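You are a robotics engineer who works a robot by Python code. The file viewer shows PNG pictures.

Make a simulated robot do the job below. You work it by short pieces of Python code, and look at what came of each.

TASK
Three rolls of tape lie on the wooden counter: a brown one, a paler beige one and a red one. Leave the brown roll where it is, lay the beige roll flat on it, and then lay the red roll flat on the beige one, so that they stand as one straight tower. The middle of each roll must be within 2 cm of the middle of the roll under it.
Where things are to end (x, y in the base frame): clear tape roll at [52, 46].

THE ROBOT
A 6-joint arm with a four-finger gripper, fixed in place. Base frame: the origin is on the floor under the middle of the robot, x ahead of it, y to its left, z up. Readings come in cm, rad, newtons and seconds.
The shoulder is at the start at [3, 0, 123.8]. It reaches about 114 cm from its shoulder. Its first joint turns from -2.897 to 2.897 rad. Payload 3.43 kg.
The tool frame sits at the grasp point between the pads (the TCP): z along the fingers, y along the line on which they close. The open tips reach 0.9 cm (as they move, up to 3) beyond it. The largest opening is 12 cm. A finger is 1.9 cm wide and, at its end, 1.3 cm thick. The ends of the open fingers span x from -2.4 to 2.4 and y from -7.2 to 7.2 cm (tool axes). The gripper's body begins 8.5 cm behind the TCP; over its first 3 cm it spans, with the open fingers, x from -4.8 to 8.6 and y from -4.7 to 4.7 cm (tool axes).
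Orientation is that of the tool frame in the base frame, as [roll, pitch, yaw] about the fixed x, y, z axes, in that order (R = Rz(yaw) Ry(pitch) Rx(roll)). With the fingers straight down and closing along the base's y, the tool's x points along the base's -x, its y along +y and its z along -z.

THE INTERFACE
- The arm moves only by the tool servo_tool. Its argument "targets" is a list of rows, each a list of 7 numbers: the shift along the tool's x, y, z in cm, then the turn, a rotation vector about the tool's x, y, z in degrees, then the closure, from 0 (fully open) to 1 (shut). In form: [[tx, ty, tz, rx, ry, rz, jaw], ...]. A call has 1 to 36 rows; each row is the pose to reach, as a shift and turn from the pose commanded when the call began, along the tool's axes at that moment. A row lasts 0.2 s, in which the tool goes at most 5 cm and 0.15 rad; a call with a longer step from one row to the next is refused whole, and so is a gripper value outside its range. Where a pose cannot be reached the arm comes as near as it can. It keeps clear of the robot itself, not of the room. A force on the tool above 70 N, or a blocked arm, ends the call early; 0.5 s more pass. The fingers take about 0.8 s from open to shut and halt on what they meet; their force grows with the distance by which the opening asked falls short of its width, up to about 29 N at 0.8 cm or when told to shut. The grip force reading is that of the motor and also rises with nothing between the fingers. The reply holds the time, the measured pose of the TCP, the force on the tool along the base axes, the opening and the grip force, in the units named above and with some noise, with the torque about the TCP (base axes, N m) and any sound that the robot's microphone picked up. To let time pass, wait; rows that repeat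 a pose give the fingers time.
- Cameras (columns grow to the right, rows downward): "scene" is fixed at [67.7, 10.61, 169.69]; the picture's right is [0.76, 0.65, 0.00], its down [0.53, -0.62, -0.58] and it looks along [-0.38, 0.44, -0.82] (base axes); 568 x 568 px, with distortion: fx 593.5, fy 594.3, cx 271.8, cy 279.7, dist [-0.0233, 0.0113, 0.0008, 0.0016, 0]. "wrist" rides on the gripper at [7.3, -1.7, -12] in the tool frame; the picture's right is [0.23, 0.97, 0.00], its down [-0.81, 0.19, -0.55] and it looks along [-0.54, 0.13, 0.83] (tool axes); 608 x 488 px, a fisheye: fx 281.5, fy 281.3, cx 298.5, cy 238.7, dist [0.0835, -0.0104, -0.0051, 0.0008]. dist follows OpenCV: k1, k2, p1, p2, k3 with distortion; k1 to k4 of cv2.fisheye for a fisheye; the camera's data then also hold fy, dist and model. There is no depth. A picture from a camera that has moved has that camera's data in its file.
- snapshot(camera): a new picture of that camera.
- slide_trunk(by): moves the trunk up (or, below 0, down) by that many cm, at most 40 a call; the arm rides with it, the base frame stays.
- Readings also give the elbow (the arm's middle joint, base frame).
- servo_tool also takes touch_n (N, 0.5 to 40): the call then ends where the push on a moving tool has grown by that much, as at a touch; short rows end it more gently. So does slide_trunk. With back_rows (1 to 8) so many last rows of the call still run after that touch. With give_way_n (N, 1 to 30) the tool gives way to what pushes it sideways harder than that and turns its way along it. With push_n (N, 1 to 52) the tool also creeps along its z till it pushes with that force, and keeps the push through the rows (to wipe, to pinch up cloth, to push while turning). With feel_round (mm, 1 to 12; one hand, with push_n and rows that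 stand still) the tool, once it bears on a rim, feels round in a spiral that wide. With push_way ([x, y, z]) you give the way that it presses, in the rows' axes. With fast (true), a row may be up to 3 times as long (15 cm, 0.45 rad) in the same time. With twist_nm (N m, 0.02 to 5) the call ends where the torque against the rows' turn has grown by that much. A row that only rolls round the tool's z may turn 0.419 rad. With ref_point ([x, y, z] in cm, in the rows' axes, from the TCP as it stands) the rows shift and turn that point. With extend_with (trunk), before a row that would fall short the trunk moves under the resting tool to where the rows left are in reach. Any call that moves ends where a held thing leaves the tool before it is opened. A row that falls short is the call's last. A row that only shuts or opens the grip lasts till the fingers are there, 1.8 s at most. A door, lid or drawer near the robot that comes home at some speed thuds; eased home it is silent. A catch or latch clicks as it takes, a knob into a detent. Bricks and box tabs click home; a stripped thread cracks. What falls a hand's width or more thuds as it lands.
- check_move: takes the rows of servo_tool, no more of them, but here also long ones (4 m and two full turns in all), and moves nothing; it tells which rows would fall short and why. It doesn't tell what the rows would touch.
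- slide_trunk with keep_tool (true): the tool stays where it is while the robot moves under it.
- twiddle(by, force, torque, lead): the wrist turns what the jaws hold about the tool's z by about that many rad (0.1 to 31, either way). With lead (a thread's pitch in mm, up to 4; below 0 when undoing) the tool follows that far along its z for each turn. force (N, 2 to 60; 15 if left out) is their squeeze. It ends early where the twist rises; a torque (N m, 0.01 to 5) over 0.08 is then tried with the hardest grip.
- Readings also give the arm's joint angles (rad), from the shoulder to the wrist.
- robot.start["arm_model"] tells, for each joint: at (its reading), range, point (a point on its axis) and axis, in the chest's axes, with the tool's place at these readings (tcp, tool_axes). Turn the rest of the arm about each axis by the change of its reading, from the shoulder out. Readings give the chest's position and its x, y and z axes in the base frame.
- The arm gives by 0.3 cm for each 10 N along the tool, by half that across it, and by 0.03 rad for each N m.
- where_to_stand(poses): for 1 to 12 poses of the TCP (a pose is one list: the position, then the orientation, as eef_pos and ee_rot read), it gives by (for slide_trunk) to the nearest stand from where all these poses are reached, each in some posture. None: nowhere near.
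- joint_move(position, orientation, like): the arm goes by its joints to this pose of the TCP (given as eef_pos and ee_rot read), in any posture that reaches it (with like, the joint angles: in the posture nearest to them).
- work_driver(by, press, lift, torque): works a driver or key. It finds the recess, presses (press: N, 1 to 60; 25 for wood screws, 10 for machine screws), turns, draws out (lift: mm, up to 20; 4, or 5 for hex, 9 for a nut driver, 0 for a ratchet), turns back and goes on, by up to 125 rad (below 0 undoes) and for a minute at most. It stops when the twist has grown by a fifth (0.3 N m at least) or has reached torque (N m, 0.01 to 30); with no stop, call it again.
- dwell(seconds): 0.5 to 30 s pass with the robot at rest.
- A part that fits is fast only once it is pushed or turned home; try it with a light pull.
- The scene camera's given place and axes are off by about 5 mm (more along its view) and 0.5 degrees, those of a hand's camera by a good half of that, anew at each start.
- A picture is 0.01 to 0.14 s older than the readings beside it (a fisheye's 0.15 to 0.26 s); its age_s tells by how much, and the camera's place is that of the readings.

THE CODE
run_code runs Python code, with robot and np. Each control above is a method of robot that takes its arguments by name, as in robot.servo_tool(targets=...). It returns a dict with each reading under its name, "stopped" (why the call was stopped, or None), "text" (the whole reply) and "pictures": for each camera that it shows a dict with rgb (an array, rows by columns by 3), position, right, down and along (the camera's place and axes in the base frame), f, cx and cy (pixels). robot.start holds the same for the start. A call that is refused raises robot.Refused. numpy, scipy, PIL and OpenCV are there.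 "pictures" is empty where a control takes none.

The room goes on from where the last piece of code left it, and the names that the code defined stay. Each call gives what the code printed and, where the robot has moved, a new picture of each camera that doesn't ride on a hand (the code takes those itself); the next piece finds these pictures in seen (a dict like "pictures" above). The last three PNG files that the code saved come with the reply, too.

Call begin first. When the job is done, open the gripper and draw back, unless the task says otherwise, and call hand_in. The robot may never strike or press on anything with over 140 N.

Request:
begin()

```text
The code runs in /workdir/runs/start0.
time: 0.0
eef_pos: [25.94, 27.37, 118.6]
ee_rot: [-3.14, -0.001, 3.141]
wrist_force: [0.4, -0.3, -0.5]
wrist_torque: [-0.05, -0.04, -0.03]
opening: 11.97
gripper_force: 0.1
joint angles: [-0.874, -0.147, 0.0, 2.178, 0.0, 1.571, 0.876]
elbow: [-0.85, -4.82, 165.09]
trunk travel left (down, up): [-22.5, 31.5]
chest position: [0.09, 0.32, 123.66]
chest axes: [[1.0, -0.0004, -0.001], [0.0004, 1.0, -0.0014], [0.001, 0.0014, 1.0]]
at 0 s; pictures: scene
```

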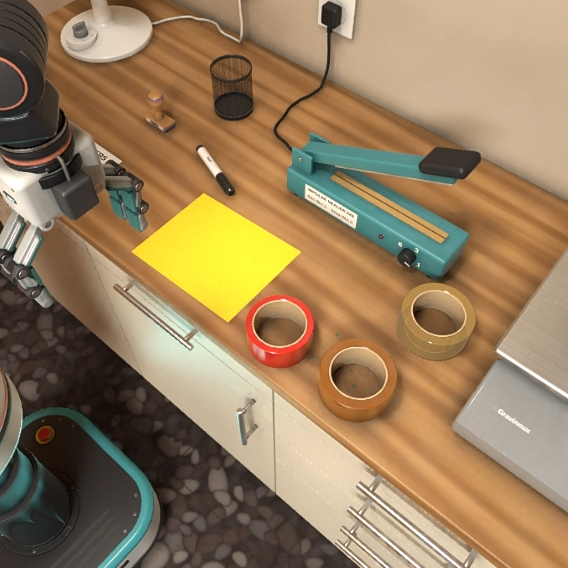

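```python
import cv2
from PIL import Image
print({k:v for k,v in robot.start.items() if k not in ('pictures',)})
p=robot.start['pictures']['scene']
print({k:v for k,v in p.items() if k!='rgb'})
Image.fromarray(p['rgb'][250:450,220:500]).resize((1120,800),Image.LANCZOS).save('a.png')
r=robot.snapshot(camera='wrist')
w=r['pictures']['wrist']
print({k:v for k,v in w.items() if k!='rgb'})
Image.fromarray(w['rgb']).save('w.png')
```

```text
{'stopped': None, 'text': 'time: 0.0\neef_pos: [25.94, 27.37, 118.6]\nee_rot: [-3.14, -0.001, 3.141]\nwrist_force: [0.4, -0.3, -0.5]\nwrist_torque: [-0.05, -0.04, -0.03]\nopening: 11.97\ngripper_force: 0.1\njoint angles: [-0.874, -0.147, 0.0, 2.178, 0.0, 1.571, 0.876]\nelbow: [-0.85, -4.82, 165.09]\ntrunk travel left (down, up): [-22.5, 31.5]\nchest position: [0.09, 0.32, 123.66]\nchest axes: [[1.0, -0.0004, -0.001], [0.0004, 1.0, -0.0014], [0.001, 0.0014, 1.0]]', 'time': 0.0, 'eef_pos': [25.94, 27.37, 118.6], 'ee_rot': [-3.14, -0.001, 3.141], 'wrist_force': [0.4, -0.3, -0.5], 'wrist_torque': [-0.05, -0.04, -0.03], 'opening': 11.97, 'gripper_force': 0.1, 'joint angles': [-0.874, -0.147, 0.0, 2.178, 0.0, 1.571, 0.876], 'elbow': [-0.85, -4.82, 165.09], 'trunk travel left (down, up)': [-22.5, 31.5], 'chest position': [0.09, 0.32, 123.66], 'chest axes': [[1.0, -0.0004, -0.001], [0.0004, 1.0, -0.0014], [0.001, 0.0014, 1.0]], 'arm_model': {'at': [-0.87493, -0.14643, 0.0, 2.17782, 0.00017, 1.57045, 0.87546], 'range': [[-2.86234, 2.86234], [-0.90757, 1.46608], [0.0, 0.0], [0.48869, 2.9147], [-2.86234, 2.86234], [-2.00713, 2.00713], [-3.00197, 3.00197]], 'point': [[2.89, -0.15, -17.42], [2.87, -0.17, 0.08], [1.69, -1.59, 12.42], [-1.06, -4.89, 41.22], [19.18, 19.35, 19.37], [25.59, 27.02, 19.39], [25.6, 27.03, 12.89]], 'axis': [[0.001, 0.0014, -1.0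], [0.0, 0.0, 0.0], [0.0, 0.0, 0.0], [0.0, 0.0, 0.0], [0.641, 0.7675, 0.0017], [-0.7675, 0.641, 0.0003], [0.0011, 0.0018, -1.0]], 'slides': [False, False, False, False, False, False, False], 'tcp': [25.62, 27.07, -4.91], 'tool_axes': [[-1.0, 0.0004, -0.0011], [0.0004, 1.0, 0.0018], [0.0011, 0.0018, -1.0]]}}
{'position': array([ 67.7 ,  10.61, 169.69]), 'right': array([0.7602, 0.6497, 0.    ]), 'down': array([ 0.5296, -0.6196, -0.5794]), 'along': array([-0.3765,  0.4404, -0.8151]), 'f': 593.5, 'cx': 271.8, 'cy': 279.7, 'fy': 594.3, 'dist': array([-0.0233,  0.0113,  0.0008,  0.0016,  0.    ]), 'model': 'radial', 'age_s': 0.119}
{'position': array([ 18.54,  25.78, 130.67]), 'right': array([-0.2287,  0.9735, -0.0012]), 'down': array([0.8122, 0.1915, 0.5511]), 'along': array([ 0.5367,  0.1251, -0.8344]), 'f': 281.5, 'cx': 298.5, 'cy': 238.7, 'fy': 281.3, 'dist': array([ 0.0835, -0.0104, -0.0051,  0.0008]), 'model': 'fisheye', 'age_s': 0.223}
at 0 s; pictures: a.png, w.png
```

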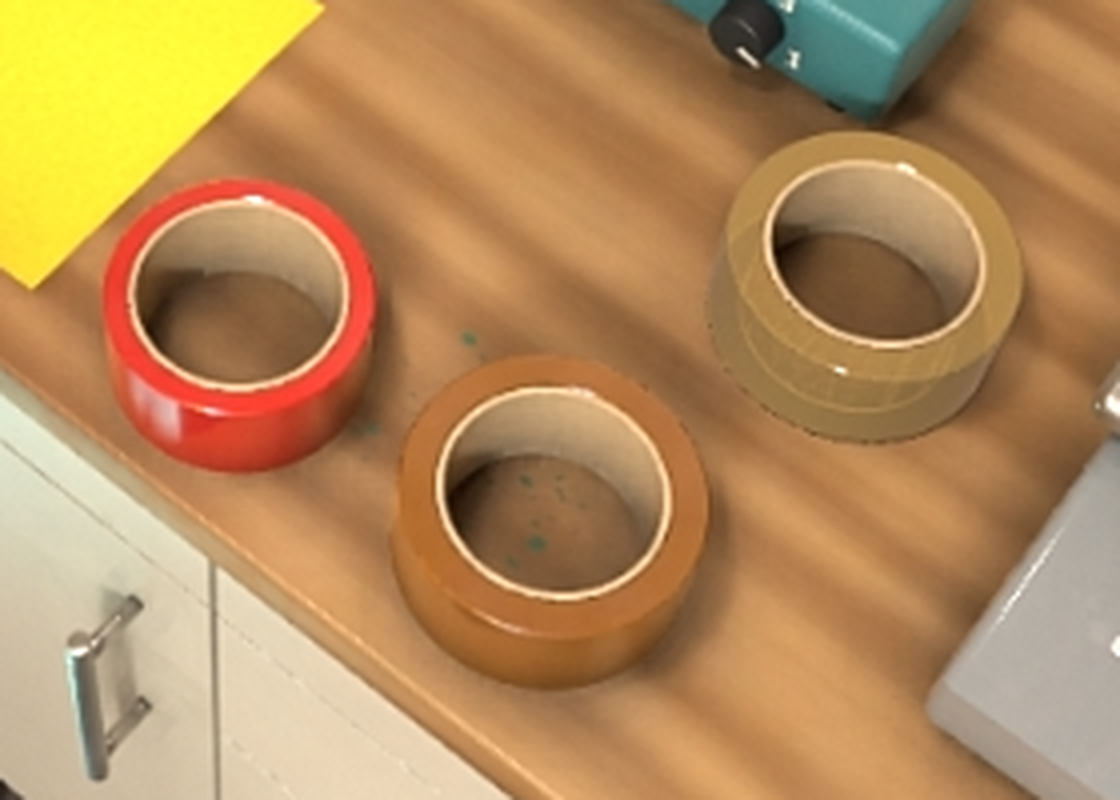

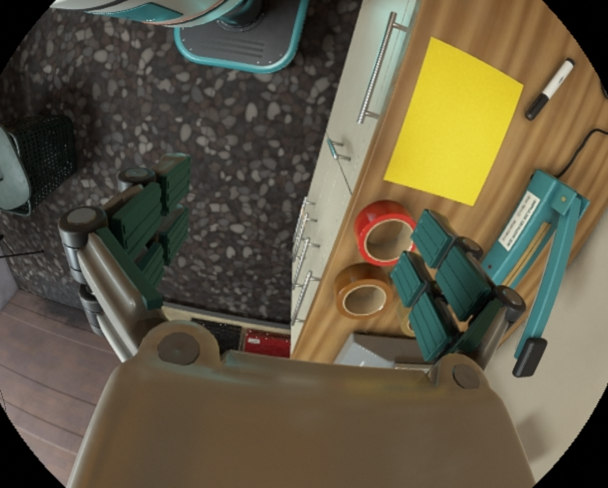

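```python
from scipy.spatial.transform import Rotation as Rot
from scipy.optimize import least_squares
def Rm(c): 
    return np.stack([c['right'],c['down'],c['along']],1)
def K(c): return np.array([[c['f'],0,c['cx']],[0,c.get('fy',c['f']),c['cy']],[0,0,1.]])
def ray(c,uv):
    uv=np.array(uv,float).reshape(-1,1,2)
    if c['model']=='fisheye': n=cv2.fisheye.undistortPoints(uv,K(c),np.array(c['dist'],float))
    else: n=cv2.undistortPoints(uv,K(c),np.array(c['dist'],float))
    n=n.reshape(-1,2); d=np.c_[n,np.ones(len(n))]@Rm(c).T
    return d/np.linalg.norm(d,axis=1,keepdims=True)
def proj(c,P):
    P=np.array(P,float).reshape(-1,3); q=(P-c['position'])@Rm(c)
    if c['model']=='fisheye':
        r=np.hypot(q[:,0],q[:,1]); th=np.arctan2(r,q[:,2]); k=c['dist']
        td=th*(1+k[0]*th**2+k[1]*th**4+k[2]*th**6+k[3]*th**8)
        return np.c_[c['f']*td*q[:,0]/r+c['cx'],c['fy']*td*q[:,1]/r+c['cy']]
    return cv2.projectPoints(q,np.zeros(3),np.zeros(3),K(c),np.array(c['dist'],float))[0].reshape(-1,2)
def onz(c,uv,z):
    d=ray(c,uv); t=(z-c['position'][2])/d[:,2]
    return c['position']+d*t[:,None]
def tri(obs):
    A=np.zeros((3,3));b=np.zeros(3)
    for c,uv in obs:
        d=ray(c,uv)[0]; M=np.eye(3)-np.outer(d,d);A+=M;b+=M@c['position']
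    P=np.linalg.solve(A,b)
    return P.round(2),[np.round(proj(c,P)[0]-uv,1) for c,uv in obs]
S0=robot.start['pictures']['scene']; W0=w
print('paper',tri([(S0,(132,252)),(W0,(431,38))]))
print('paper',tri([(S0,(204,193)),(W0,(523,85))]))
print('paper',tri([(S0,(301,252)),(W0,(473,206))]))
print('paper',tri([(S0,(228,321)),(W0,(384,179))]))
print('red',tri([(S0,(279.5,323)),(W0,(388,240))]))
print('brown',tri([(S0,(358,373)),(W0,(365,300))]))
```

```text
paper (array([ 8.71, 42.41, 89.54]), [array([-1.2,  1.4]), array([2.2, 0.7])])
paper (array([ 8.29, 60.59, 89.09]), [array([-0.5,  1.9]), array([2.2, 0.3])])
paper (array([30.91, 61.16, 89.64]), [array([-0.7,  1.8]), array([1.7, 0.5])])
paper (array([30.81, 42.82, 89.83]), [array([-1.5,  1.9]), array([2.2, 0.9])])
red (array([38.96, 45.62, 94.34]), [array([-1.6,  2.4]), array([2.5, 1. ])])
brown (array([52.52, 46.73, 94.3 ]), [array([-1. ,  1.6]), array([1.3, 0.5])])
at 0 s; pictures: none, as the robot has not moved
```

```python
def fitc(P):
    A=np.c_[2*P[:,0],2*P[:,1],np.ones(len(P))]; s=np.linalg.lstsq(A,P[:,0]**2+P[:,1]**2,rcond=None)[0]
    return np.round([s[0],s[1],2*np.sqrt(s[2]+s[0]**2+s[1]**2)],2)
def cv(pts): return (np.array(pts,float)+0.5)/4-0.5+[220,250]
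z=94.6
for n,pts in dict(red_in=[(130,295),(348,295),(240,199),(240,388)],red_out=[(103,300),(378,300),(240,179),(240,415)],
  br_in=[(439,490),(669,495),(552,390),(556,598)],br_out=[(398,490),(709,500),(552,356),(556,638)],
  be_in=[(767,245),(984,260),(868,162),(882,345)],be_out=[(726,245),(1024,265),(865,131),(885,381)]).items():
    print(n,fitc(onz(S0,cv(pts),z)))
for n,uv,z in [('sealer corner',(440,278),90),('sealer corner2',(469,235),95),('scale c',(453,430),93),('scale c2',(497,352),96),('handle',(480,155),108)]:
    print(n,onz(S0,uv,z).round(1))
print('handle',tri([(S0,(450,160)),(W0,(531,357))]))
```

```text
red_in [38.88 46.04  8.09]
red_out [38.98 46.   10.14]
br_in [52.49 46.95  8.03]
br_out [52.49 46.91 10.86]
be_in [55.83 62.81  8.07]
be_out [55.82 62.78 11.05]
sealer corner [[51.8 72.  90. ]]
sealer corner2 [[51.9 78.7 95. ]]
scale c [[66.9 49.  93. ]]
scale c2 [[65.8 61.5 96. ]]
handle [[ 48.   81.7 108. ]]
handle (array([ 46.38,  74.51, 110.59]), [array([-0.4,  2.8]), array([2. , 0.7])])
at 0 s; pictures: none, as the robot has not moved
```

```python
last=robot.start
def pose(r=None):
    r=r or last
    return np.array(r['eef_pos'],float),Rot.from_euler('xyz',r['ee_rot'])
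def Rdown(yaw_deg=0):
    return Rot.from_euler('z',yaw_deg,degrees=True)*Rot.from_matrix(np.diag([-1.,1,-1]))
def show(r):
    print({k:r.get(k) for k in ('time','eef_pos','ee_rot','wrist_force','wrist_torque','opening','gripper_force','stopped')})
def rows_to(P,R,jaw,step=3.0,astep=0.1,hold=1):
    p0,R0=pose()
    d=R0.inv().apply(np.array(P,float)-p0); rv=(R0.inv()*R).as_rotvec()
    n=int(max(1,np.ceil(np.linalg.norm(d)/step),np.ceil(np.linalg.norm(rv)/astep)))
    rows=[[*(d*i/n),*np.degrees(rv*i/n),jaw] for i in range(1,n+1)]
    rows+= [rows[-1]]*hold
    return [[float(x) for x in r] for r in rows]
def go(P,R,jaw,step=3.0,astep=0.1,hold=1,**kw):
    global last
    rows=rows_to(P,R,jaw,step,astep,hold)
    last=robot.servo_tool(targets=rows,**kw); show(last); return last
def snap(name=None,cam='wrist',scale=2):
    c=robot.snapshot(camera=cam)['pictures'][cam]
    if name:
        im=Image.fromarray(c['rgb']); im.resize((im.width*scale,im.height*scale),Image.LANCZOS).save(name)
    return c
print(robot.check_move(targets=rows_to([42,50,113],Rdown(0),0))['text'])
go([42,50,113],Rdown(0),0)
last=robot.dwell(seconds=0.5);show(last)
W1=snap('w.png')
```

```text
would fall short: row 6, 7, 8, 9, 10, 11 (row 6: the arm would meet the robot's body; short by 2.5 cm and 0.0 rad; another posture of the arm reaches the last pose; with extend_with the robot looks for a place from which the rows are in reach)
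{'time': 2.5, 'eef_pos': [33.94, 38.81, 115.81], 'ee_rot': [-3.14, -0.001, 3.141], 'wrist_force': [-0.9, 0.0, 0.4], 'wrist_torque': [-0.02, -0.03, 0.01], 'opening': 11.97, 'gripper_force': 0.0, 'stopped': None}
{'time': 3.0, 'eef_pos': [33.94, 38.81, 115.81], 'ee_rot': [-3.14, -0.001, 3.141], 'wrist_force': [-0.4, 0.5, 0.0], 'wrist_torque': [0.0, -0.02, 0.0], 'opening': 11.97, 'gripper_force': 0.2, 'stopped': None}
at 3 s; pictures: scene, w.png
```

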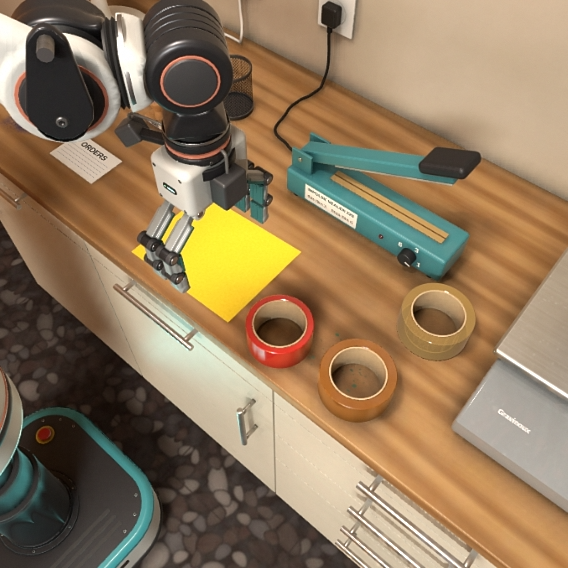

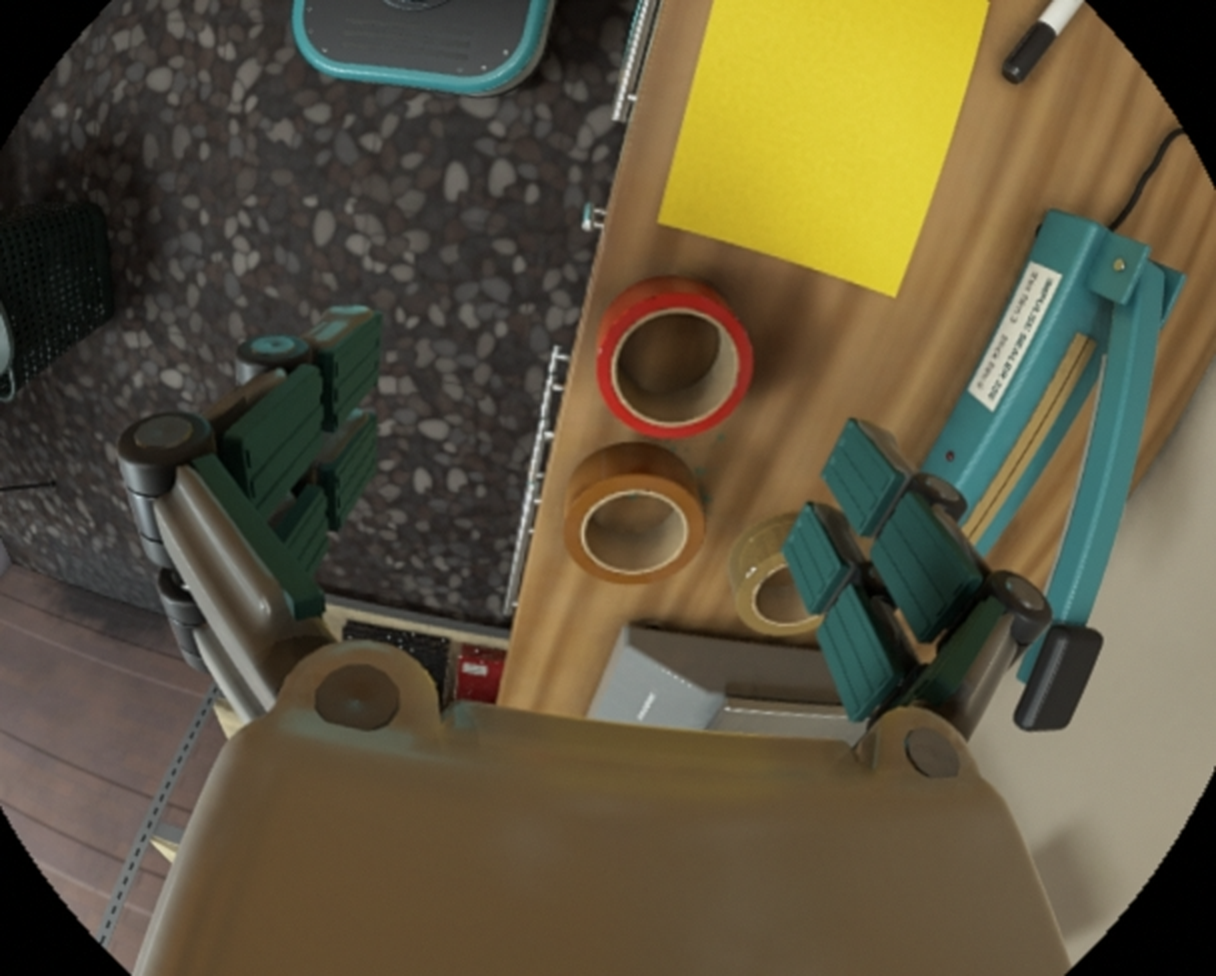

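```python
print(last['text'])
o=[np.pi,0,np.pi]
poses=[[55.8,62.8,92.5,*o],[55.8,62.8,108,*o],[52.3,46.5,97,*o],[52.3,46.5,112,*o],[39,46,92.5,*o],[39,46,112,*o]]
print(robot.where_to_stand(poses=poses))
for P in poses:
    print(P[:3],robot.check_move(targets=rows_to(P[:3],Rdown(0),0,hold=0))['text'])
```

```text
time: 3.0
eef_pos: [33.94, 38.81, 115.81]
ee_rot: [-3.14, -0.001, 3.141]
wrist_force: [-0.4, 0.5, 0.0]
mean force: [0.31, 0.03, -0.29]
wrist_torque: [0.0, -0.02, 0.0]
opening: 11.97
gripper_force: 0.2
joint angles: [-0.899, 0.229, 0.0, 2.244, 0.0, 1.571, 0.899]
elbow: [8.67, 7.2, 164.65]
trunk travel left (down, up): [-22.5, 31.5]
chest position: [0.15, 0.27, 123.81]
chest axes: [[1.0, 0.0, -0.0016], [0.0, 1.0, -0.0022], [0.0016, 0.0022, 1.0]]
{'stopped': None, 'text': 'by: 10.0', 'by': 10.0, 'pictures': {}}
[55.8, 62.8, 92.5] would fall short: row 1, 2, 3, 4, 5, 6, 7, 8, 9, 10, 11, 12, 13, 14 (row 1: the arm would meet the robot's body; short by 2.5 cm and 0.0 rad; another posture of the arm reaches the last pose; with extend_with the robot looks for a place from which the rows are in reach)
[55.8, 62.8, 108] would fall short: row 1, 2, 3, 4, 5, 6, 7, 8, 9, 10, 11, 12 (row 1: the arm would meet the robot's body; short by 2.4 cm and 0.0 rad; another posture of the arm reaches the last pose; with extend_with the robot looks for a place from which the rows are in reach)
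[52.3, 46.5, 97] would fall short: row 1, 2, 3, 4, 5, 6, 7, 8, 9, 10 (row 1: the arm would meet the robot's body; short by 2.3 cm and 0.0 rad; another posture of the arm reaches the last pose; with extend_with the robot looks for a place from which the rows are in reach)
[52.3, 46.5, 112] would fall short: row 1, 2, 3, 4, 5, 6, 7 (row 1: the arm would meet the robot's body; short by 2.3 cm and 0.0 rad; another posture of the arm reaches the last pose; with extend_with the robot looks for a place from which the rows are in reach)
[39, 46, 92.5] would fall short: row 1, 2, 3, 4, 5, 6, 7, 8, 9 (row 1: the arm would meet the robot's body; short by 2.3 cm and 0.0 rad; another posture of the arm reaches the last pose; with extend_with the robot looks for a place from which the rows are in reach)
[39, 46, 112] would fall short: row 1, 2, 3, 4 (row 1: the arm would meet the robot's body; short by 2.0 cm and 0.0 rad; the last pose is in reach with the trunk moved by 5.0 cm; with extend_with the robot looks for a place from which the rows are in reach)
at 3 s; pictures: scene
```

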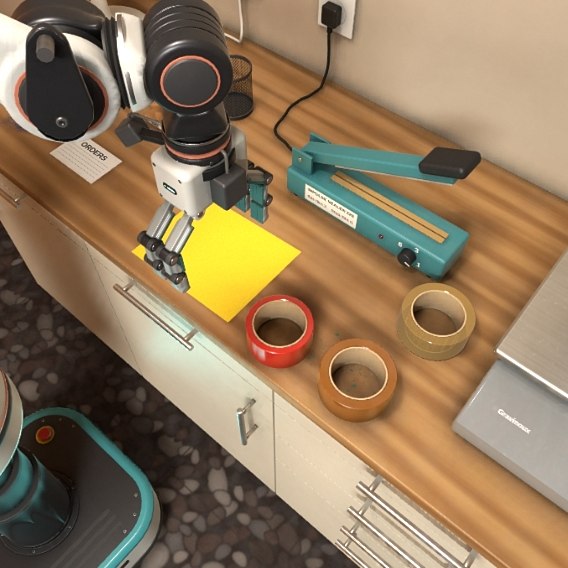

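```python
p0,R0=pose()
for d in [(5,0,0),(-5,0,0),(0,5,0),(0,-5,0),(0,0,5),(0,0,-5),(0,0,-15),(5,5,-10),(5,5,10),(10,-10,0),(-10,10,0)]:
    print(d,robot.check_move(targets=rows_to(p0+d,Rdown(0),0,step=2.5,hold=0))['text'])
for P in poses: print(P[:3],robot.where_to_stand(poses=[P])['text'])
```

```text
(5, 0, 0) would fall short: row 1, 2, 3 (row 1: the arm would meet the robot's body; short by 0.6 cm and 0.0 rad; the last pose is in reach with the trunk moved by -5.0 cm; with extend_with the robot looks for a place from which the rows are in reach)
(-5, 0, 0) every row is in reach
(0, 5, 0) would fall short: row 1, 2, 3 (row 1: the arm would meet the robot's body; short by 1.1 cm and 0.0 rad; the last pose is in reach with the trunk moved by 15.0 cm; with extend_with the robot looks for a place from which the rows are in reach)
(0, -5, 0) every row is in reach
(0, 0, 5) every row is in reach
(0, 0, -5) would fall short: row 1, 2, 3 (row 1: the arm would meet the robot's body; short by 0.9 cm and 0.0 rad; the last pose is in reach with the trunk moved by -5.0 cm; with extend_with the robot looks for a place from which the rows are in reach)
(0, 0, -15) would fall short: row 1, 2, 3, 4, 5, 6, 7 (row 1: the arm would meet the robot's body; short by 1.4 cm and 0.0 rad; another posture of the arm reaches the last pose; with extend_with the robot looks for a place from which the rows are in reach)
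(5, 5, -10) would fall short: row 1, 2, 3, 4, 5 (row 1: the arm would meet the robot's body; short by 2.0 cm and 0.0 rad; another posture of the arm reaches the last pose; with extend_with the robot looks for a place from which the rows are in reach)
(5, 5, 10) would fall short: row 2, 3, 4, 5 (row 2: the arm would meet the robot's body; short by 0.9 cm and 0.0 rad; the last pose is in reach with the trunk moved by 20.0 cm; with extend_with the robot looks for a place from which the rows are in reach)
(10, -10, 0) every row is in reach
(-10, 10, 0) would fall short: row 1, 2, 3, 4, 5, 6 (row 1: the arm would meet the robot's body; short by 0.7 cm and 0.0 rad; the last pose is in reach with the trunk moved by 15.0 cm; with extend_with the robot looks for a place from which the rows are in reach)
[55.8, 62.8, 92.5] by: 0.0
[55.8, 62.8, 108] by: 0.0
[52.3, 46.5, 97] by: 0.0
[52.3, 46.5, 112] by: 0.0
[39, 46, 92.5] by: 0.0
[39, 46, 112] by: 10.0
at 3 s; pictures: scene
```

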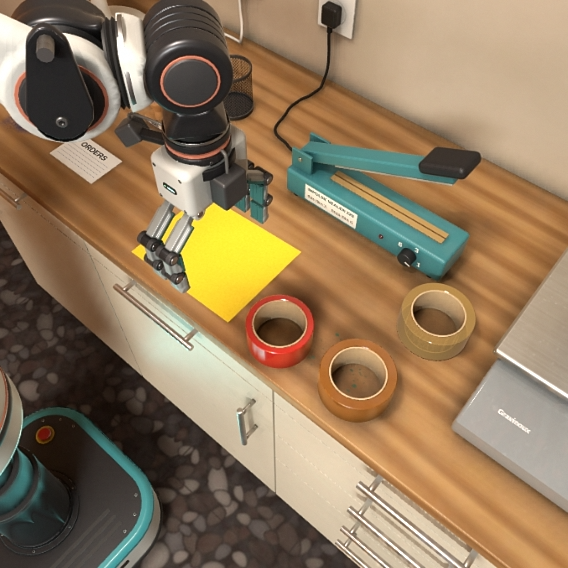

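```python
import time
t=time.time()
for name,xy in dict(here=(34,38.8),red=(39,46),mid=(45.5,46),brown=(52.3,46.5),mid2=(54,54),beige=(55.8,62.8)).items():
    out=[]
    for z in (72,82,87,92,97,102,107,112,117,122,132):
        out.append((z,robot.where_to_stand(poses=[[*xy,z,*o]])['by']))
    print(name,out,round(time.time()-t))
```

```text
here [(72, -20.0), (82, -10.0), (87, -10.0), (92, 0.0), (97, 0.0), (102, 0.0), (107, -10.0), (112, -10.0), (117, 0.0), (122, 0.0), (132, 10.0)] 1
red [(72, -10.0), (82, 0.0), (87, 0.0), (92, 0.0), (97, 0.0), (102, 0.0), (107, 0.0), (112, 10.0), (117, 10.0), (122, 20.0), (132, 30.0)] 1
mid [(72, 0.0), (82, 0.0), (87, 0.0), (92, 0.0), (97, 0.0), (102, 0.0), (107, 0.0), (112, 0.0), (117, 10.0), (122, 10.0), (132, 20.0)] 2
brown [(72, -10.0), (82, 0.0), (87, 0.0), (92, 0.0), (97, 0.0), (102, 0.0), (107, 0.0), (112, 0.0), (117, 0.0), (122, 0.0), (132, 10.0)] 2
mid2 [(72, -20.0), (82, -10.0), (87, -10.0), (92, 0.0), (97, 0.0), (102, 0.0), (107, 0.0), (112, 10.0), (117, 10.0), (122, 20.0), (132, 30.0)] 3
beige [(72, -20.0), (82, -10.0), (87, -10.0), (92, 0.0), (97, 0.0), (102, 0.0), (107, 0.0), (112, 10.0), (117, 10.0), (122, 20.0), (132, 30.0)] 4
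at 3 s; pictures: scene
```

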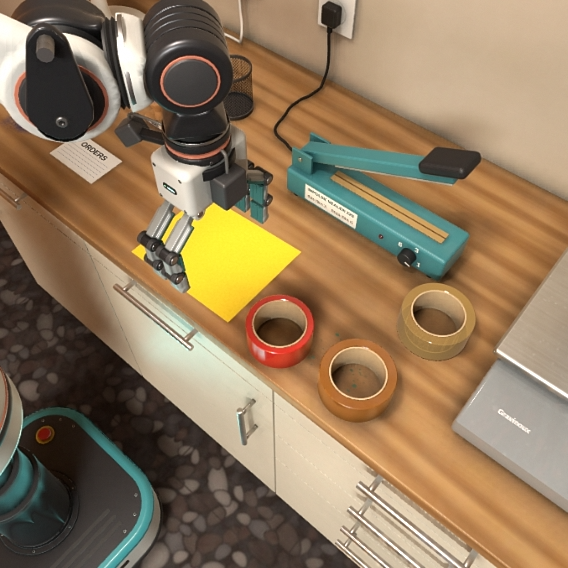

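```python
def path_rows(pts,jaw=0,R=None):
    p0,R0=pose(); rows=[]
    for P in pts:
        Rr=R or Rdown(0)
        rows.append([float(x) for x in [*R0.inv().apply(np.array(P,float)-p0),*np.degrees((R0.inv()*Rr).as_rotvec()),jaw]])
    return rows
def chk(pts,R=None):
    t=robot.check_move(targets=path_rows(pts,R=R))['text']; print(pts,'\n   ',t)
for dz in (0,10,20):
  print('trunk +',dz)
  for tgt in ([52.3,46.5,106],[55.8,62.8,106],[39,46,106],[55.8,62.8,92.5],[39,46,92.5]):
    T=[tgt[0],tgt[1],tgt[2]-dz]
    chk([[44,25,116],[60,20,116],[60,20,T[2]],T])
```

```text
trunk + 0
[[44, 25, 116], [60, 20, 116], [60, 20, 106], [52.3, 46.5, 106]] 
    every row is in reach
[[44, 25, 116], [60, 20, 116], [60, 20, 106], [55.8, 62.8, 106]] 
    every row is in reach
[[44, 25, 116], [60, 20, 116], [60, 20, 106], [39, 46, 106]] 
    every row is in reach
[[44, 25, 116], [60, 20, 116], [60, 20, 92.5], [55.8, 62.8, 92.5]] 
    every row is in reach
[[44, 25, 116], [60, 20, 116], [60, 20, 92.5], [39, 46, 92.5]] 
    every row is in reach
trunk + 10
[[44, 25, 116], [60, 20, 116], [60, 20, 96], [52.3, 46.5, 96]] 
    every row is in reach
[[44, 25, 116], [60, 20, 116], [60, 20, 96], [55.8, 62.8, 96]] 
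    every row is in reach
[[44, 25, 116], [60, 20, 116], [60, 20, 96], [39, 46, 96]] 
    every row is in reach
[[44, 25, 116], [60, 20, 116], [60, 20, 82.5], [55.8, 62.8, 82.5]] 
    every row is in reach
[[44, 25, 116], [60, 20, 116], [60, 20, 82.5], [39, 46, 82.5]] 
    every row is in reach
trunk + 20
[[44, 25, 116], [60, 20, 116], [60, 20, 86], [52.3, 46.5, 86]] 
    every row is in reach
[[44, 25, 116], [60, 20, 116], [60, 20, 86], [55.8, 62.8, 86]] 
    every row is in reach
[[44, 25, 116], [60, 20, 116], [60, 20, 86], [39, 46, 86]] 
    every row is in reach
[[44, 25, 116], [60, 20, 116], [60, 20, 72.5], [55.8, 62.8, 72.5]] 
    would fall short: row 4 (row 4: joint 2 at its end (1 is at the shoulder); short by 12.6 cm and 0.0 rad; the last pose is in reach with the trunk moved by -15.0 cm; with extend_with the robot looks for a place from which the rows are in reach)
[[44, 25, 116], [60, 20, 116], [60, 20, 72.5], [39, 46, 72.5]] 
    would fall short: row 4 (row 4: joint 3 at its end (1 is at the shoulder); short by 27.4 cm and 0.0 rad; the last pose is in reach with the trunk moved by -5.0 cm; with extend_with the robot looks for a place from which the rows are in reach)
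at 3 s; pictures: scene
```

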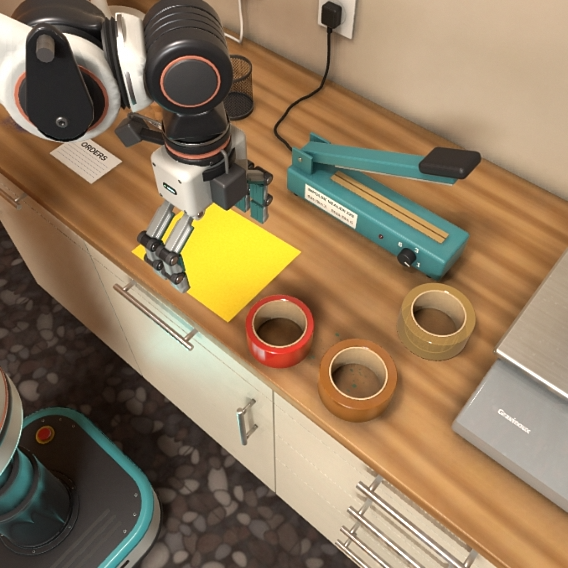

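```python
def go(P,R,jaw,step=3.0,astep=0.1,hold=1,**kw):
    global last
    rows=rows_to(P,R,jaw,step,astep,hold)
    t=robot.check_move(targets=rows)['text']
    if not t.startswith('every row'): raise RuntimeError(t)
    last=robot.servo_tool(targets=rows,**kw); show(last); return last
go([42,28,117],Rdown(0),0)
go([50,28,116],Rdown(0),0)
last=robot.slide_trunk(by=10,keep_tool=True); print(last['text'])
chk([[48,46,112],[55.8,62.8,112],[55.8,62.8,92],[55.8,62.8,108],[52.3,46.5,108],[52.3,46.5,96],[52.3,46.5,112],[39,46,112],[39,46,92],[39,46,114],[52.3,46.5,114]])
```

```text
{'time': 4.5, 'eef_pos': [42.17, 28.15, 117.09], 'ee_rot': [-3.14, -0.001, 3.141], 'wrist_force': [0.1, 0.8, 0.8], 'wrist_torque': [-0.01, -0.02, -0.01], 'opening': 11.97, 'gripper_force': 0.1, 'stopped': None}
{'time': 5.9, 'eef_pos': [50.23, 27.92, 115.95], 'ee_rot': [3.137, 0.004, 3.14], 'wrist_force': [-0.1, 0.9, -0.2], 'wrist_torque': [0.0, 0.0, 0.01], 'opening': 11.97, 'gripper_force': 0.0, 'stopped': None}
time: 7.9
eef_pos: [50.14, 27.93, 115.9]
ee_rot: [3.137, 0.004, 3.14]
wrist_force: [0.0, -0.1, -0.5]
wrist_torque: [-0.01, 0.03, 0.02]
opening: 11.97
gripper_force: 0.1
joint angles: [-0.534, 0.503, 0.0, 2.459, 0.002, 1.564, 0.536]
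elbow: [20.47, 10.42, 170.2]
trunk travel left (down, up): [-32.5, 21.5]
chest position: [0.34, 0.24, 133.75]
chest axes: [[1.0, 0.0, -0.0026], [0.0, 1.0, -0.002], [0.0026, 0.002, 1.0]]
[[48, 46, 112], [55.8, 62.8, 112], [55.8, 62.8, 92], [55.8, 62.8, 108], [52.3, 46.5, 108], [52.3, 46.5, 96], [52.3, 46.5, 112], [39, 46, 112], [39, 46, 92], [39, 46, 114], [52.3, 46.5, 114]] 
    every row is in reach
at 8 s; pictures: scene
```

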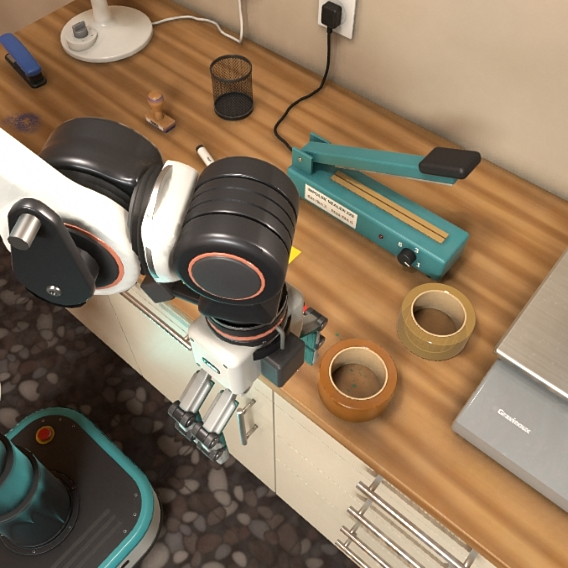

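```python
go([52.3,46.5,110],Rdown(0),0)
last=robot.dwell(seconds=0.5);show(last)
W2=snap('w2.png')
go([54,60,110],Rdown(0),0)
last=robot.dwell(seconds=0.5);show(last)
W3=snap('w3.png')
```

```text
{'time': 10.1, 'eef_pos': [52.22, 46.45, 109.83], 'ee_rot': [-3.138, 0.0, 3.14], 'wrist_force': [0.3, 0.2, -0.8], 'wrist_torque': [-0.01, 0.03, 0.01], 'opening': 11.97, 'gripper_force': 0.0, 'stopped': None}
{'time': 10.6, 'eef_pos': [52.21, 46.44, 109.84], 'ee_rot': [-3.138, 0.0, 3.14], 'wrist_force': [0.7, 0.0, -0.3], 'wrist_torque': [0.0, 0.01, 0.0], 'opening': 11.97, 'gripper_force': 0.1, 'stopped': None}
{'time': 12.1, 'eef_pos': [54.1, 59.81, 110.32], 'ee_rot': [3.142, -0.003, -3.135], 'wrist_force': [-0.5, -0.4, -0.1], 'wrist_torque': [0.04, -0.01, -0.01], 'opening': 11.97, 'gripper_force': 0.0, 'stopped': None}
{'time': 12.6, 'eef_pos': [54.07, 59.84, 110.29], 'ee_rot': [3.14, -0.003, -3.135], 'wrist_force': [-0.5, 0.5, 0.3], 'wrist_torque': [0.02, -0.04, 0.0], 'opening': 11.97, 'gripper_force': 0.0, 'stopped': None}
at 13 s; pictures: scene, w2.png, w3.png
```

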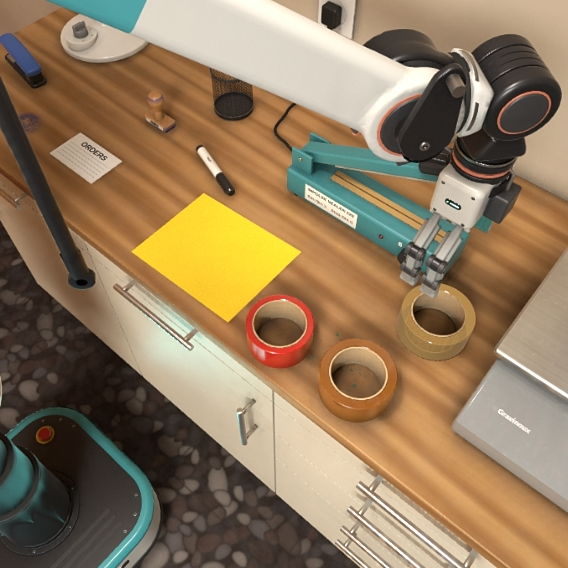

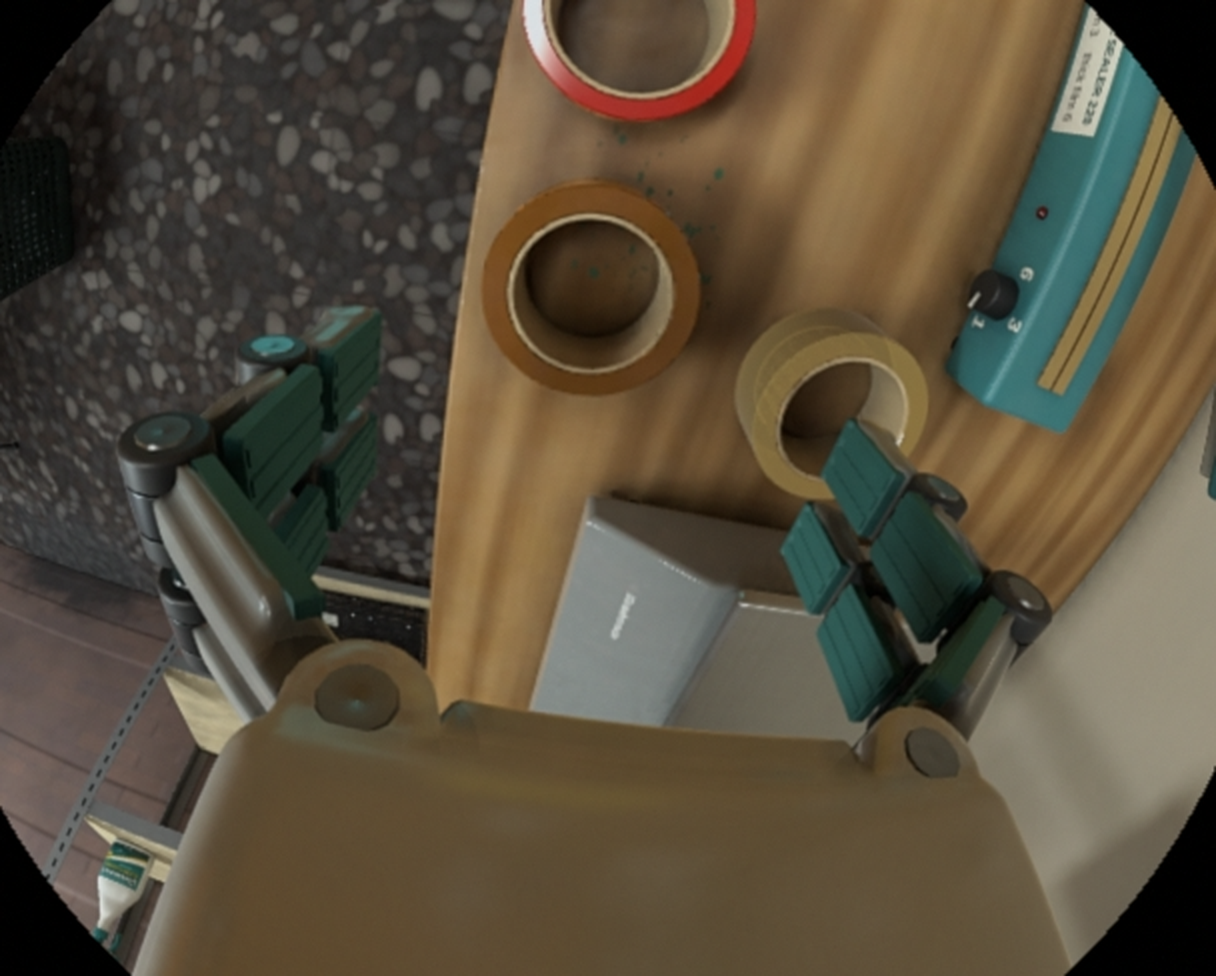

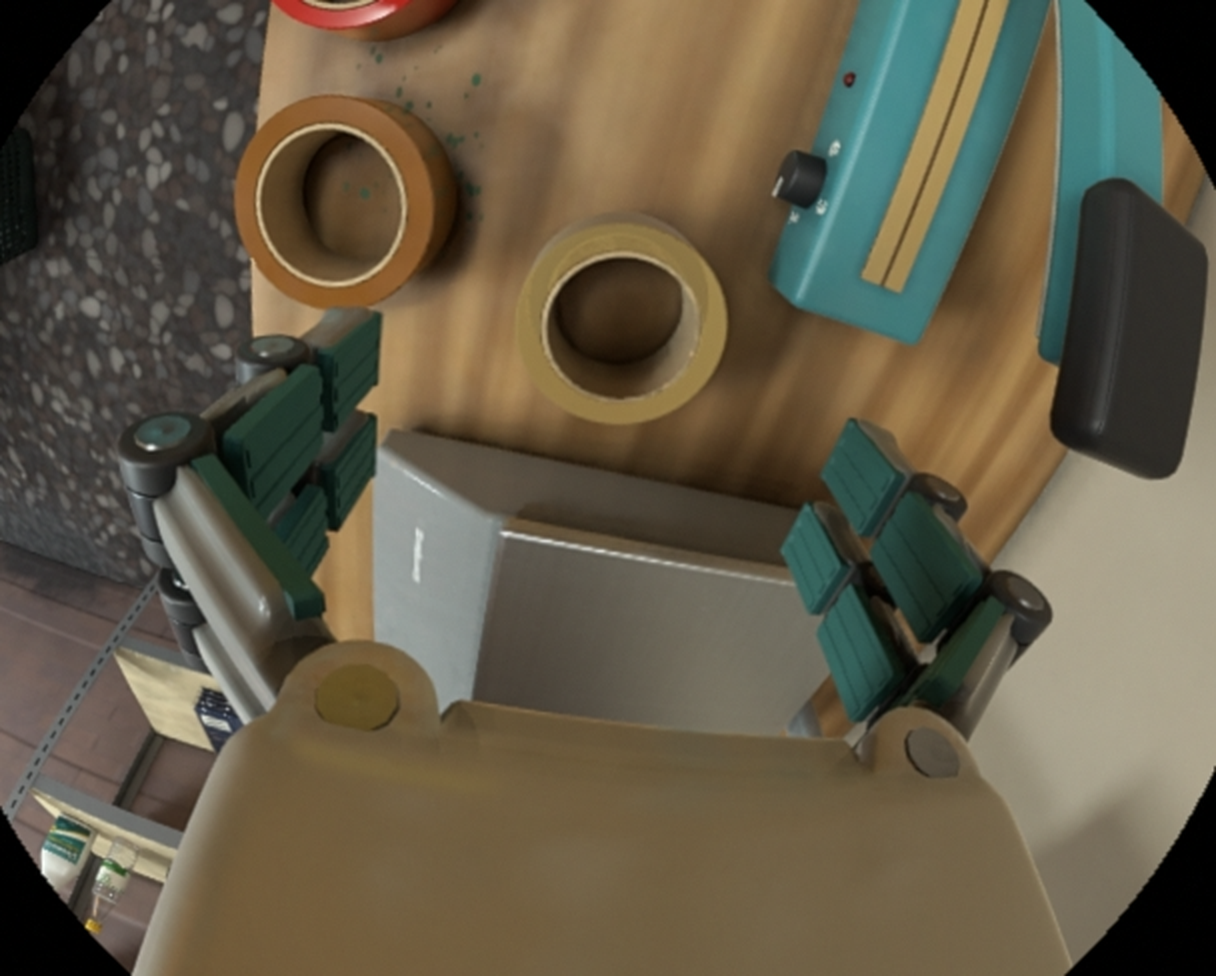

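```python
from scipy.ndimage import map_coordinates, gaussian_filter
def ring_pts(c,ctr,z,r0=3.95,span=0.7,n=72,mask=None):
    g=c['rgb'].astype(float); g=g[...,1]*0.5+g[...,2]*0.5
    g=gaussian_filter(g,0.6)-gaussian_filter(g,2.0)
    out=[]
    rs=np.linspace(r0-span,r0+span,71)
    for a in np.linspace(0,2*np.pi,n,endpoint=False):
        P=np.c_[ctr[0]+rs*np.cos(a),ctr[1]+rs*np.sin(a),np.full(len(rs),z)]
        uv=proj(c,P)
        if uv.min()<3 or uv[:,0].max()>g.shape[1]-3 or uv[:,1].max()>g.shape[0]-3: continue
        v=map_coordinates(g,[uv[:,1],uv[:,0]],order=3,prefilter=False)
        i=v.argmax()
        if 0<i<len(rs)-1 and v[i]>6: out.append(uv[i])
    return np.array(out)
def fit_ring(views,x0,fixz=None,fixr=None):
    x=np.array(x0,float)
    for span in (0.9,0.4):
        pts=[ring_pts(c,x[:2],x[2],x[3],span) for c in views]
        def res(q):
            z=q[2] if fixz is None else fixz; r=q[3] if fixr is None else fixr
            e=[np.linalg.norm(onz(c,p,z)[:,:2]-q[:2],axis=1)-r for c,p in zip(views,pts) if len(p)]
            return np.r_[np.concatenate(e),(q[2]-z),(q[3]-r)]
        s=least_squares(res,x,loss='soft_l1',f_scale=0.04); x=s.x
    return x.round(2),[len(p) for p in pts],np.median(abs(s.fun)).round(3)
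print('brown',fit_ring([W1,W2,W3],[52.4,46.6,94.5,4]))
print('beige',fit_ring([W2,W3],[55.7,62.6,94.5,4]))
print('red',fit_ring([W0,W1,W2],[39,45.8,94.5,4]))
for n,c in dict(W1=W1,W2=W2,W3=W3,S0=S0).items():
    print(n,'brown',fit_ring([c],[52.4,46.6,94.5,4],fixz=94.6))
for n,c in dict(W2=W2,W3=W3,S0=S0).items():
    print(n,'beige',fit_ring([c],[55.7,62.6,94.5,4],fixz=94.6))
print(last['text'])
```

```text
brown (array([52.19, 46.1 , 94.68,  3.93]), [72, 72, 72], np.float64(0.04))
beige (array([55.59, 61.7 , 94.63,  3.93]), [56, 62], np.float64(0.04))
red (array([38.79, 45.16, 94.67,  3.93]), [65, 72, 36], np.float64(0.038))
W1 brown (array([52.21, 46.13, 94.6 ,  3.92]), [72], np.float64(0.011))
W2 brown (array([52.32, 46.11, 94.6 ,  3.94]), [72], np.float64(0.01))
W3 brown (array([52.17, 46.04, 94.6 ,  3.96]), [72], np.float64(0.004))
S0 brown (array([52.44, 46.95, 94.6 ,  3.96]), [72], np.float64(0.009))
W2 beige (array([55.67, 61.74, 94.6 ,  3.95]), [56], np.float64(0.008))
W3 beige (array([55.56, 62.49, 94.6 ,  4.58]), [56], np.float64(0.087))
S0 beige (array([55.8 , 62.78, 94.6 ,  3.99]), [72], np.float64(0.012))
time: 12.6
eef_pos: [54.07, 59.84, 110.29]
ee_rot: [3.14, -0.003, -3.135]
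wrist_force: [-0.5, 0.5, 0.3]
mean force: [-0.09, -0.4, 0.04]
wrist_torque: [0.02, -0.04, 0.0]
opening: 11.97
gripper_force: 0.0
joint angles: [-0.864, 1.025, 0.0, 2.129, 0.003, 1.566, 0.857]
elbow: [26.12, 27.02, 155.43]
trunk travel left (down, up): [-32.5, 21.5]
chest position: [0.43, 0.43, 133.64]
chest axes: [[1.0, 0.0, -0.0029], [-0.0001, 1.0, -0.0036], [0.0029, 0.0036, 1.0]]
at 13 s; pictures: none, as the robot has not moved
```

```python
def c2(pts): return (np.array(pts,float)+0.5)/2-0.5
print('beige W3',fit_ring([W3],[55.6,61.7,94.65,3.93],fixz=94.65))
print('beige out',fitc(onz(W3,c2([(527,325),(728,325),(620,423),(622,223)]),94.65)))
print('brown out',fitc(onz(W2,c2([(483,290),(699,290),(590,395),(592,182)]),94.65)))
print('red out',fitc(onz(W1,c2([(597,362),(753,365),(675,438),(675,292)]),94.65)))
for n,a,b in [('sealer low corner',(949,368),(772,278)),('sealer top corner',(973,397),(797,304)),('sealer far top',(1061,433),(916,345)),('knob',(972,297),(777,187)),('scale top',(741,592),(507,520)),('scale front',(590,498),(388,432))]:
    print(n,tri([(W2,c2(a)),(W3,c2(b))]))
print('handle',tri([(W1,c2((1055,628))),(W3,c2((1086,190)))]),tri([(W1,c2((1016,720))),(W3,c2((1053,435)))]))
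def overlay(c,name,circles=(),pts=(),scale=2):
    im=cv2.resize(c['rgb'],None,fx=scale,fy=scale,interpolation=cv2.INTER_CUBIC).copy()
    a=np.linspace(0,2*np.pi,60)
    for x,y,z,r in circles:
        for u in (proj(c,np.c_[x+r*np.cos(a),y+r*np.sin(a),0*a+z])+.5)*scale-.5: cv2.circle(im,tuple(int(round(k)) for k in u),1,(0,255,255),-1)
    for P in pts:
        u=(proj(c,P)[0]+.5)*scale-.5; cv2.circle(im,tuple(int(round(k)) for k in u),3,(255,0,255),-1)
    Image.fromarray(im).save(name)
p0,R0=pose()
tips=[p0+R0.apply([x,y,0.9]) for x in (-2.4,-.5,.5,2.4) for y in (-6,6)]+[p0]
overlay(W3,'o.png',[(55.6,61.7,94.65,5.5),(52.2,46.1,94.65,5.4),(55.6,61.7,89.85,5.5),(52.2,46.1,89.85,5.4)],tips)
```

```text
beige W3 (array([55.52, 61.73, 94.65,  3.95]), [60], np.float64(0.01))
beige out [55.38 62.06 10.56]
brown out [52.22 46.13 10.73]
red out [38.67 45.22 10.04]
sealer low corner (array([51.44, 69.75, 90.72]), [array([ 0.1, -0.2]), array([-0.1,  0.3])])
sealer top corner (array([52.13, 70.84, 92.91]), [array([ 0.4, -0.7]), array([-0.4,  0.9])])
sealer far top (array([51.79, 77.57, 94.98]), [array([ 0.5, -0.7]), array([-0.5,  0.9])])
knob (array([46.54, 67.78, 92.24]), [array([ 0.2, -0.3]), array([-0.2,  0.4])])
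scale top (array([65.26, 58.01, 99.29]), [array([ 0.1, -0.4]), array([-0.1,  0.4])])
scale front (array([66.29, 49.25, 91.49]), [array([-0.,  0.]), array([ 0., -0.])])
handle (array([ 43.2 ,  71.13, 108.86]), [array([-0.6, -0.2]), array([ 1.5, -0. ])]) (array([ 49.6 ,  71.51, 111.38]), [array([-0.2, -0.1]), array([0.6, 0. ])])
at 13 s; pictures: o.png
```

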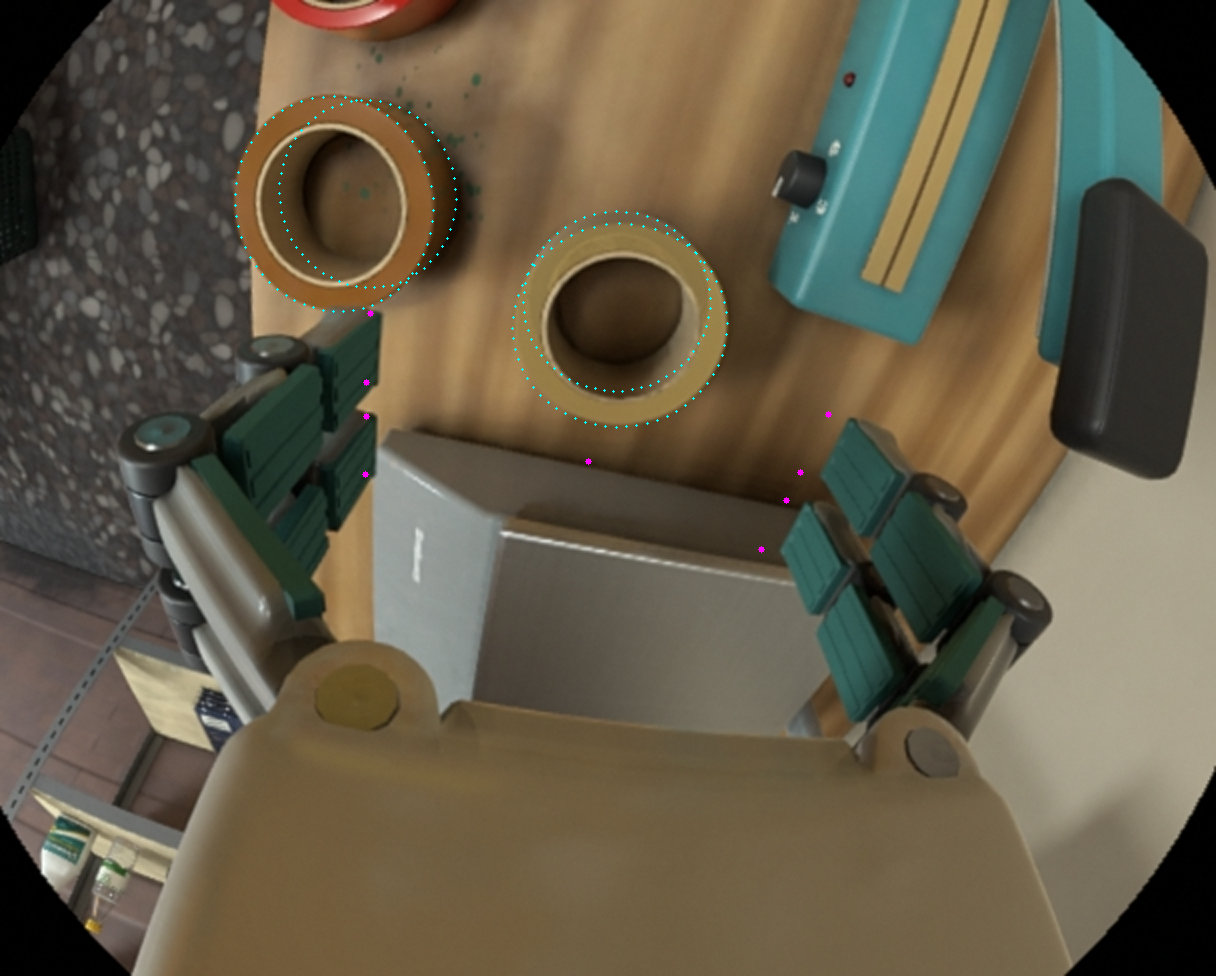

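```python
cal=[]
def take():
    global last
    last=robot.dwell(seconds=0.6)
    c=snap(); c['tool']=pose(last); cal.append(c); return c
go([52.2,46.1,108],Rdown(0),0); take()
go([52.2,46.1,102],Rdown(0),0); take()
go([52.2,46.1,102],Rdown(80),0); take()
go([52.2,46.1,109],Rdown(80),0); take()
go([52.2,46.1,109],Rdown(-80),0); take()
go([52.2,46.1,102],Rdown(-80),0); take()
go([52.2,46.1,107],Rdown(-20),0); take()
for c in cal: print(fit_ring([c],[52.2,46.1,94.65,3.93],fixz=94.65))
Image.fromarray(np.vstack([np.hstack([c['rgb'] for c in cal[i:i+3]]) for i in (0,3)])).save('m.png')
```

```text
{'time': 14.3, 'eef_pos': [52.15, 46.41, 108.02], 'ee_rot': [3.138, -0.001, 3.141], 'wrist_force': [-1.2, -0.1, 0.3], 'wrist_torque': [0.02, 0.0, 0.01], 'opening': 11.97, 'gripper_force': 0.0, 'stopped': None}
{'time': 16.0, 'eef_pos': [52.54, 46.08, 101.86], 'ee_rot': [3.138, -0.001, 3.141], 'wrist_force': [-0.4, -0.2, 0.6], 'wrist_torque': [-0.06, -0.02, 0.02], 'opening': 11.97, 'gripper_force': 0.0, 'stopped': None}
{'time': 19.7, 'eef_pos': [51.97, 46.03, 102.29], 'ee_rot': [-3.139, -0.005, -1.742], 'wrist_force': [0.7, -0.1, 0.4], 'wrist_torque': [-0.02, 0.02, 0.02], 'opening': 11.97, 'gripper_force': 0.1, 'stopped': None}
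{'time': 21.4, 'eef_pos': [52.46, 46.08, 109.04], 'ee_rot': [-3.136, -0.001, -1.747], 'wrist_force': [-0.1, -0.7, -0.1], 'wrist_torque': [-0.01, 0.02, -0.02], 'opening': 11.97, 'gripper_force': 0.0, 'stopped': None}
{'time': 28.0, 'eef_pos': [51.88, 46.09, 108.79], 'ee_rot': [-3.139, -0.004, 1.738], 'wrist_force': [0.0, -0.3, 0.4], 'wrist_torque': [0.04, 0.0, 0.03], 'opening': 11.97, 'gripper_force': 0.1, 'stopped': None}
{'time': 29.9, 'eef_pos': [52.19, 46.14, 101.96], 'ee_rot': [-3.14, -0.003, 1.743], 'wrist_force': [0.6, -1.1, 0.4], 'wrist_torque': [-0.03, -0.03, 0.01], 'opening': 11.97, 'gripper_force': 0.0, 'stopped': None}
{'time': 33.0, 'eef_pos': [52.11, 46.14, 107.02], 'ee_rot': [-3.138, 0.004, 2.799], 'wrist_force': [0.8, 0.1, -0.4], 'wrist_torque': [-0.06, -0.01, -0.03], 'opening': 11.97, 'gripper_force': 0.1, 'stopped': None}
(array([52.24, 46.17, 94.65,  3.93]), [72], np.float64(0.007))
(array([52.31, 46.06, 94.65,  3.98]), [69], np.float64(0.009))
(array([52.14, 46.06, 94.65,  3.99]), [72], np.float64(0.009))
(array([52.27, 45.88, 94.65,  3.93]), [72], np.float64(0.011))
(array([52.5 , 46.1 , 94.65,  3.96]), [72], np.float64(0.005))
(array([52.48, 46.18, 94.65,  3.95]), [72], np.float64(0.011))
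(array([52.27, 46.35, 94.65,  3.96]), [72], np.float64(0.008))
at 34 s; pictures: scene, m.png
```

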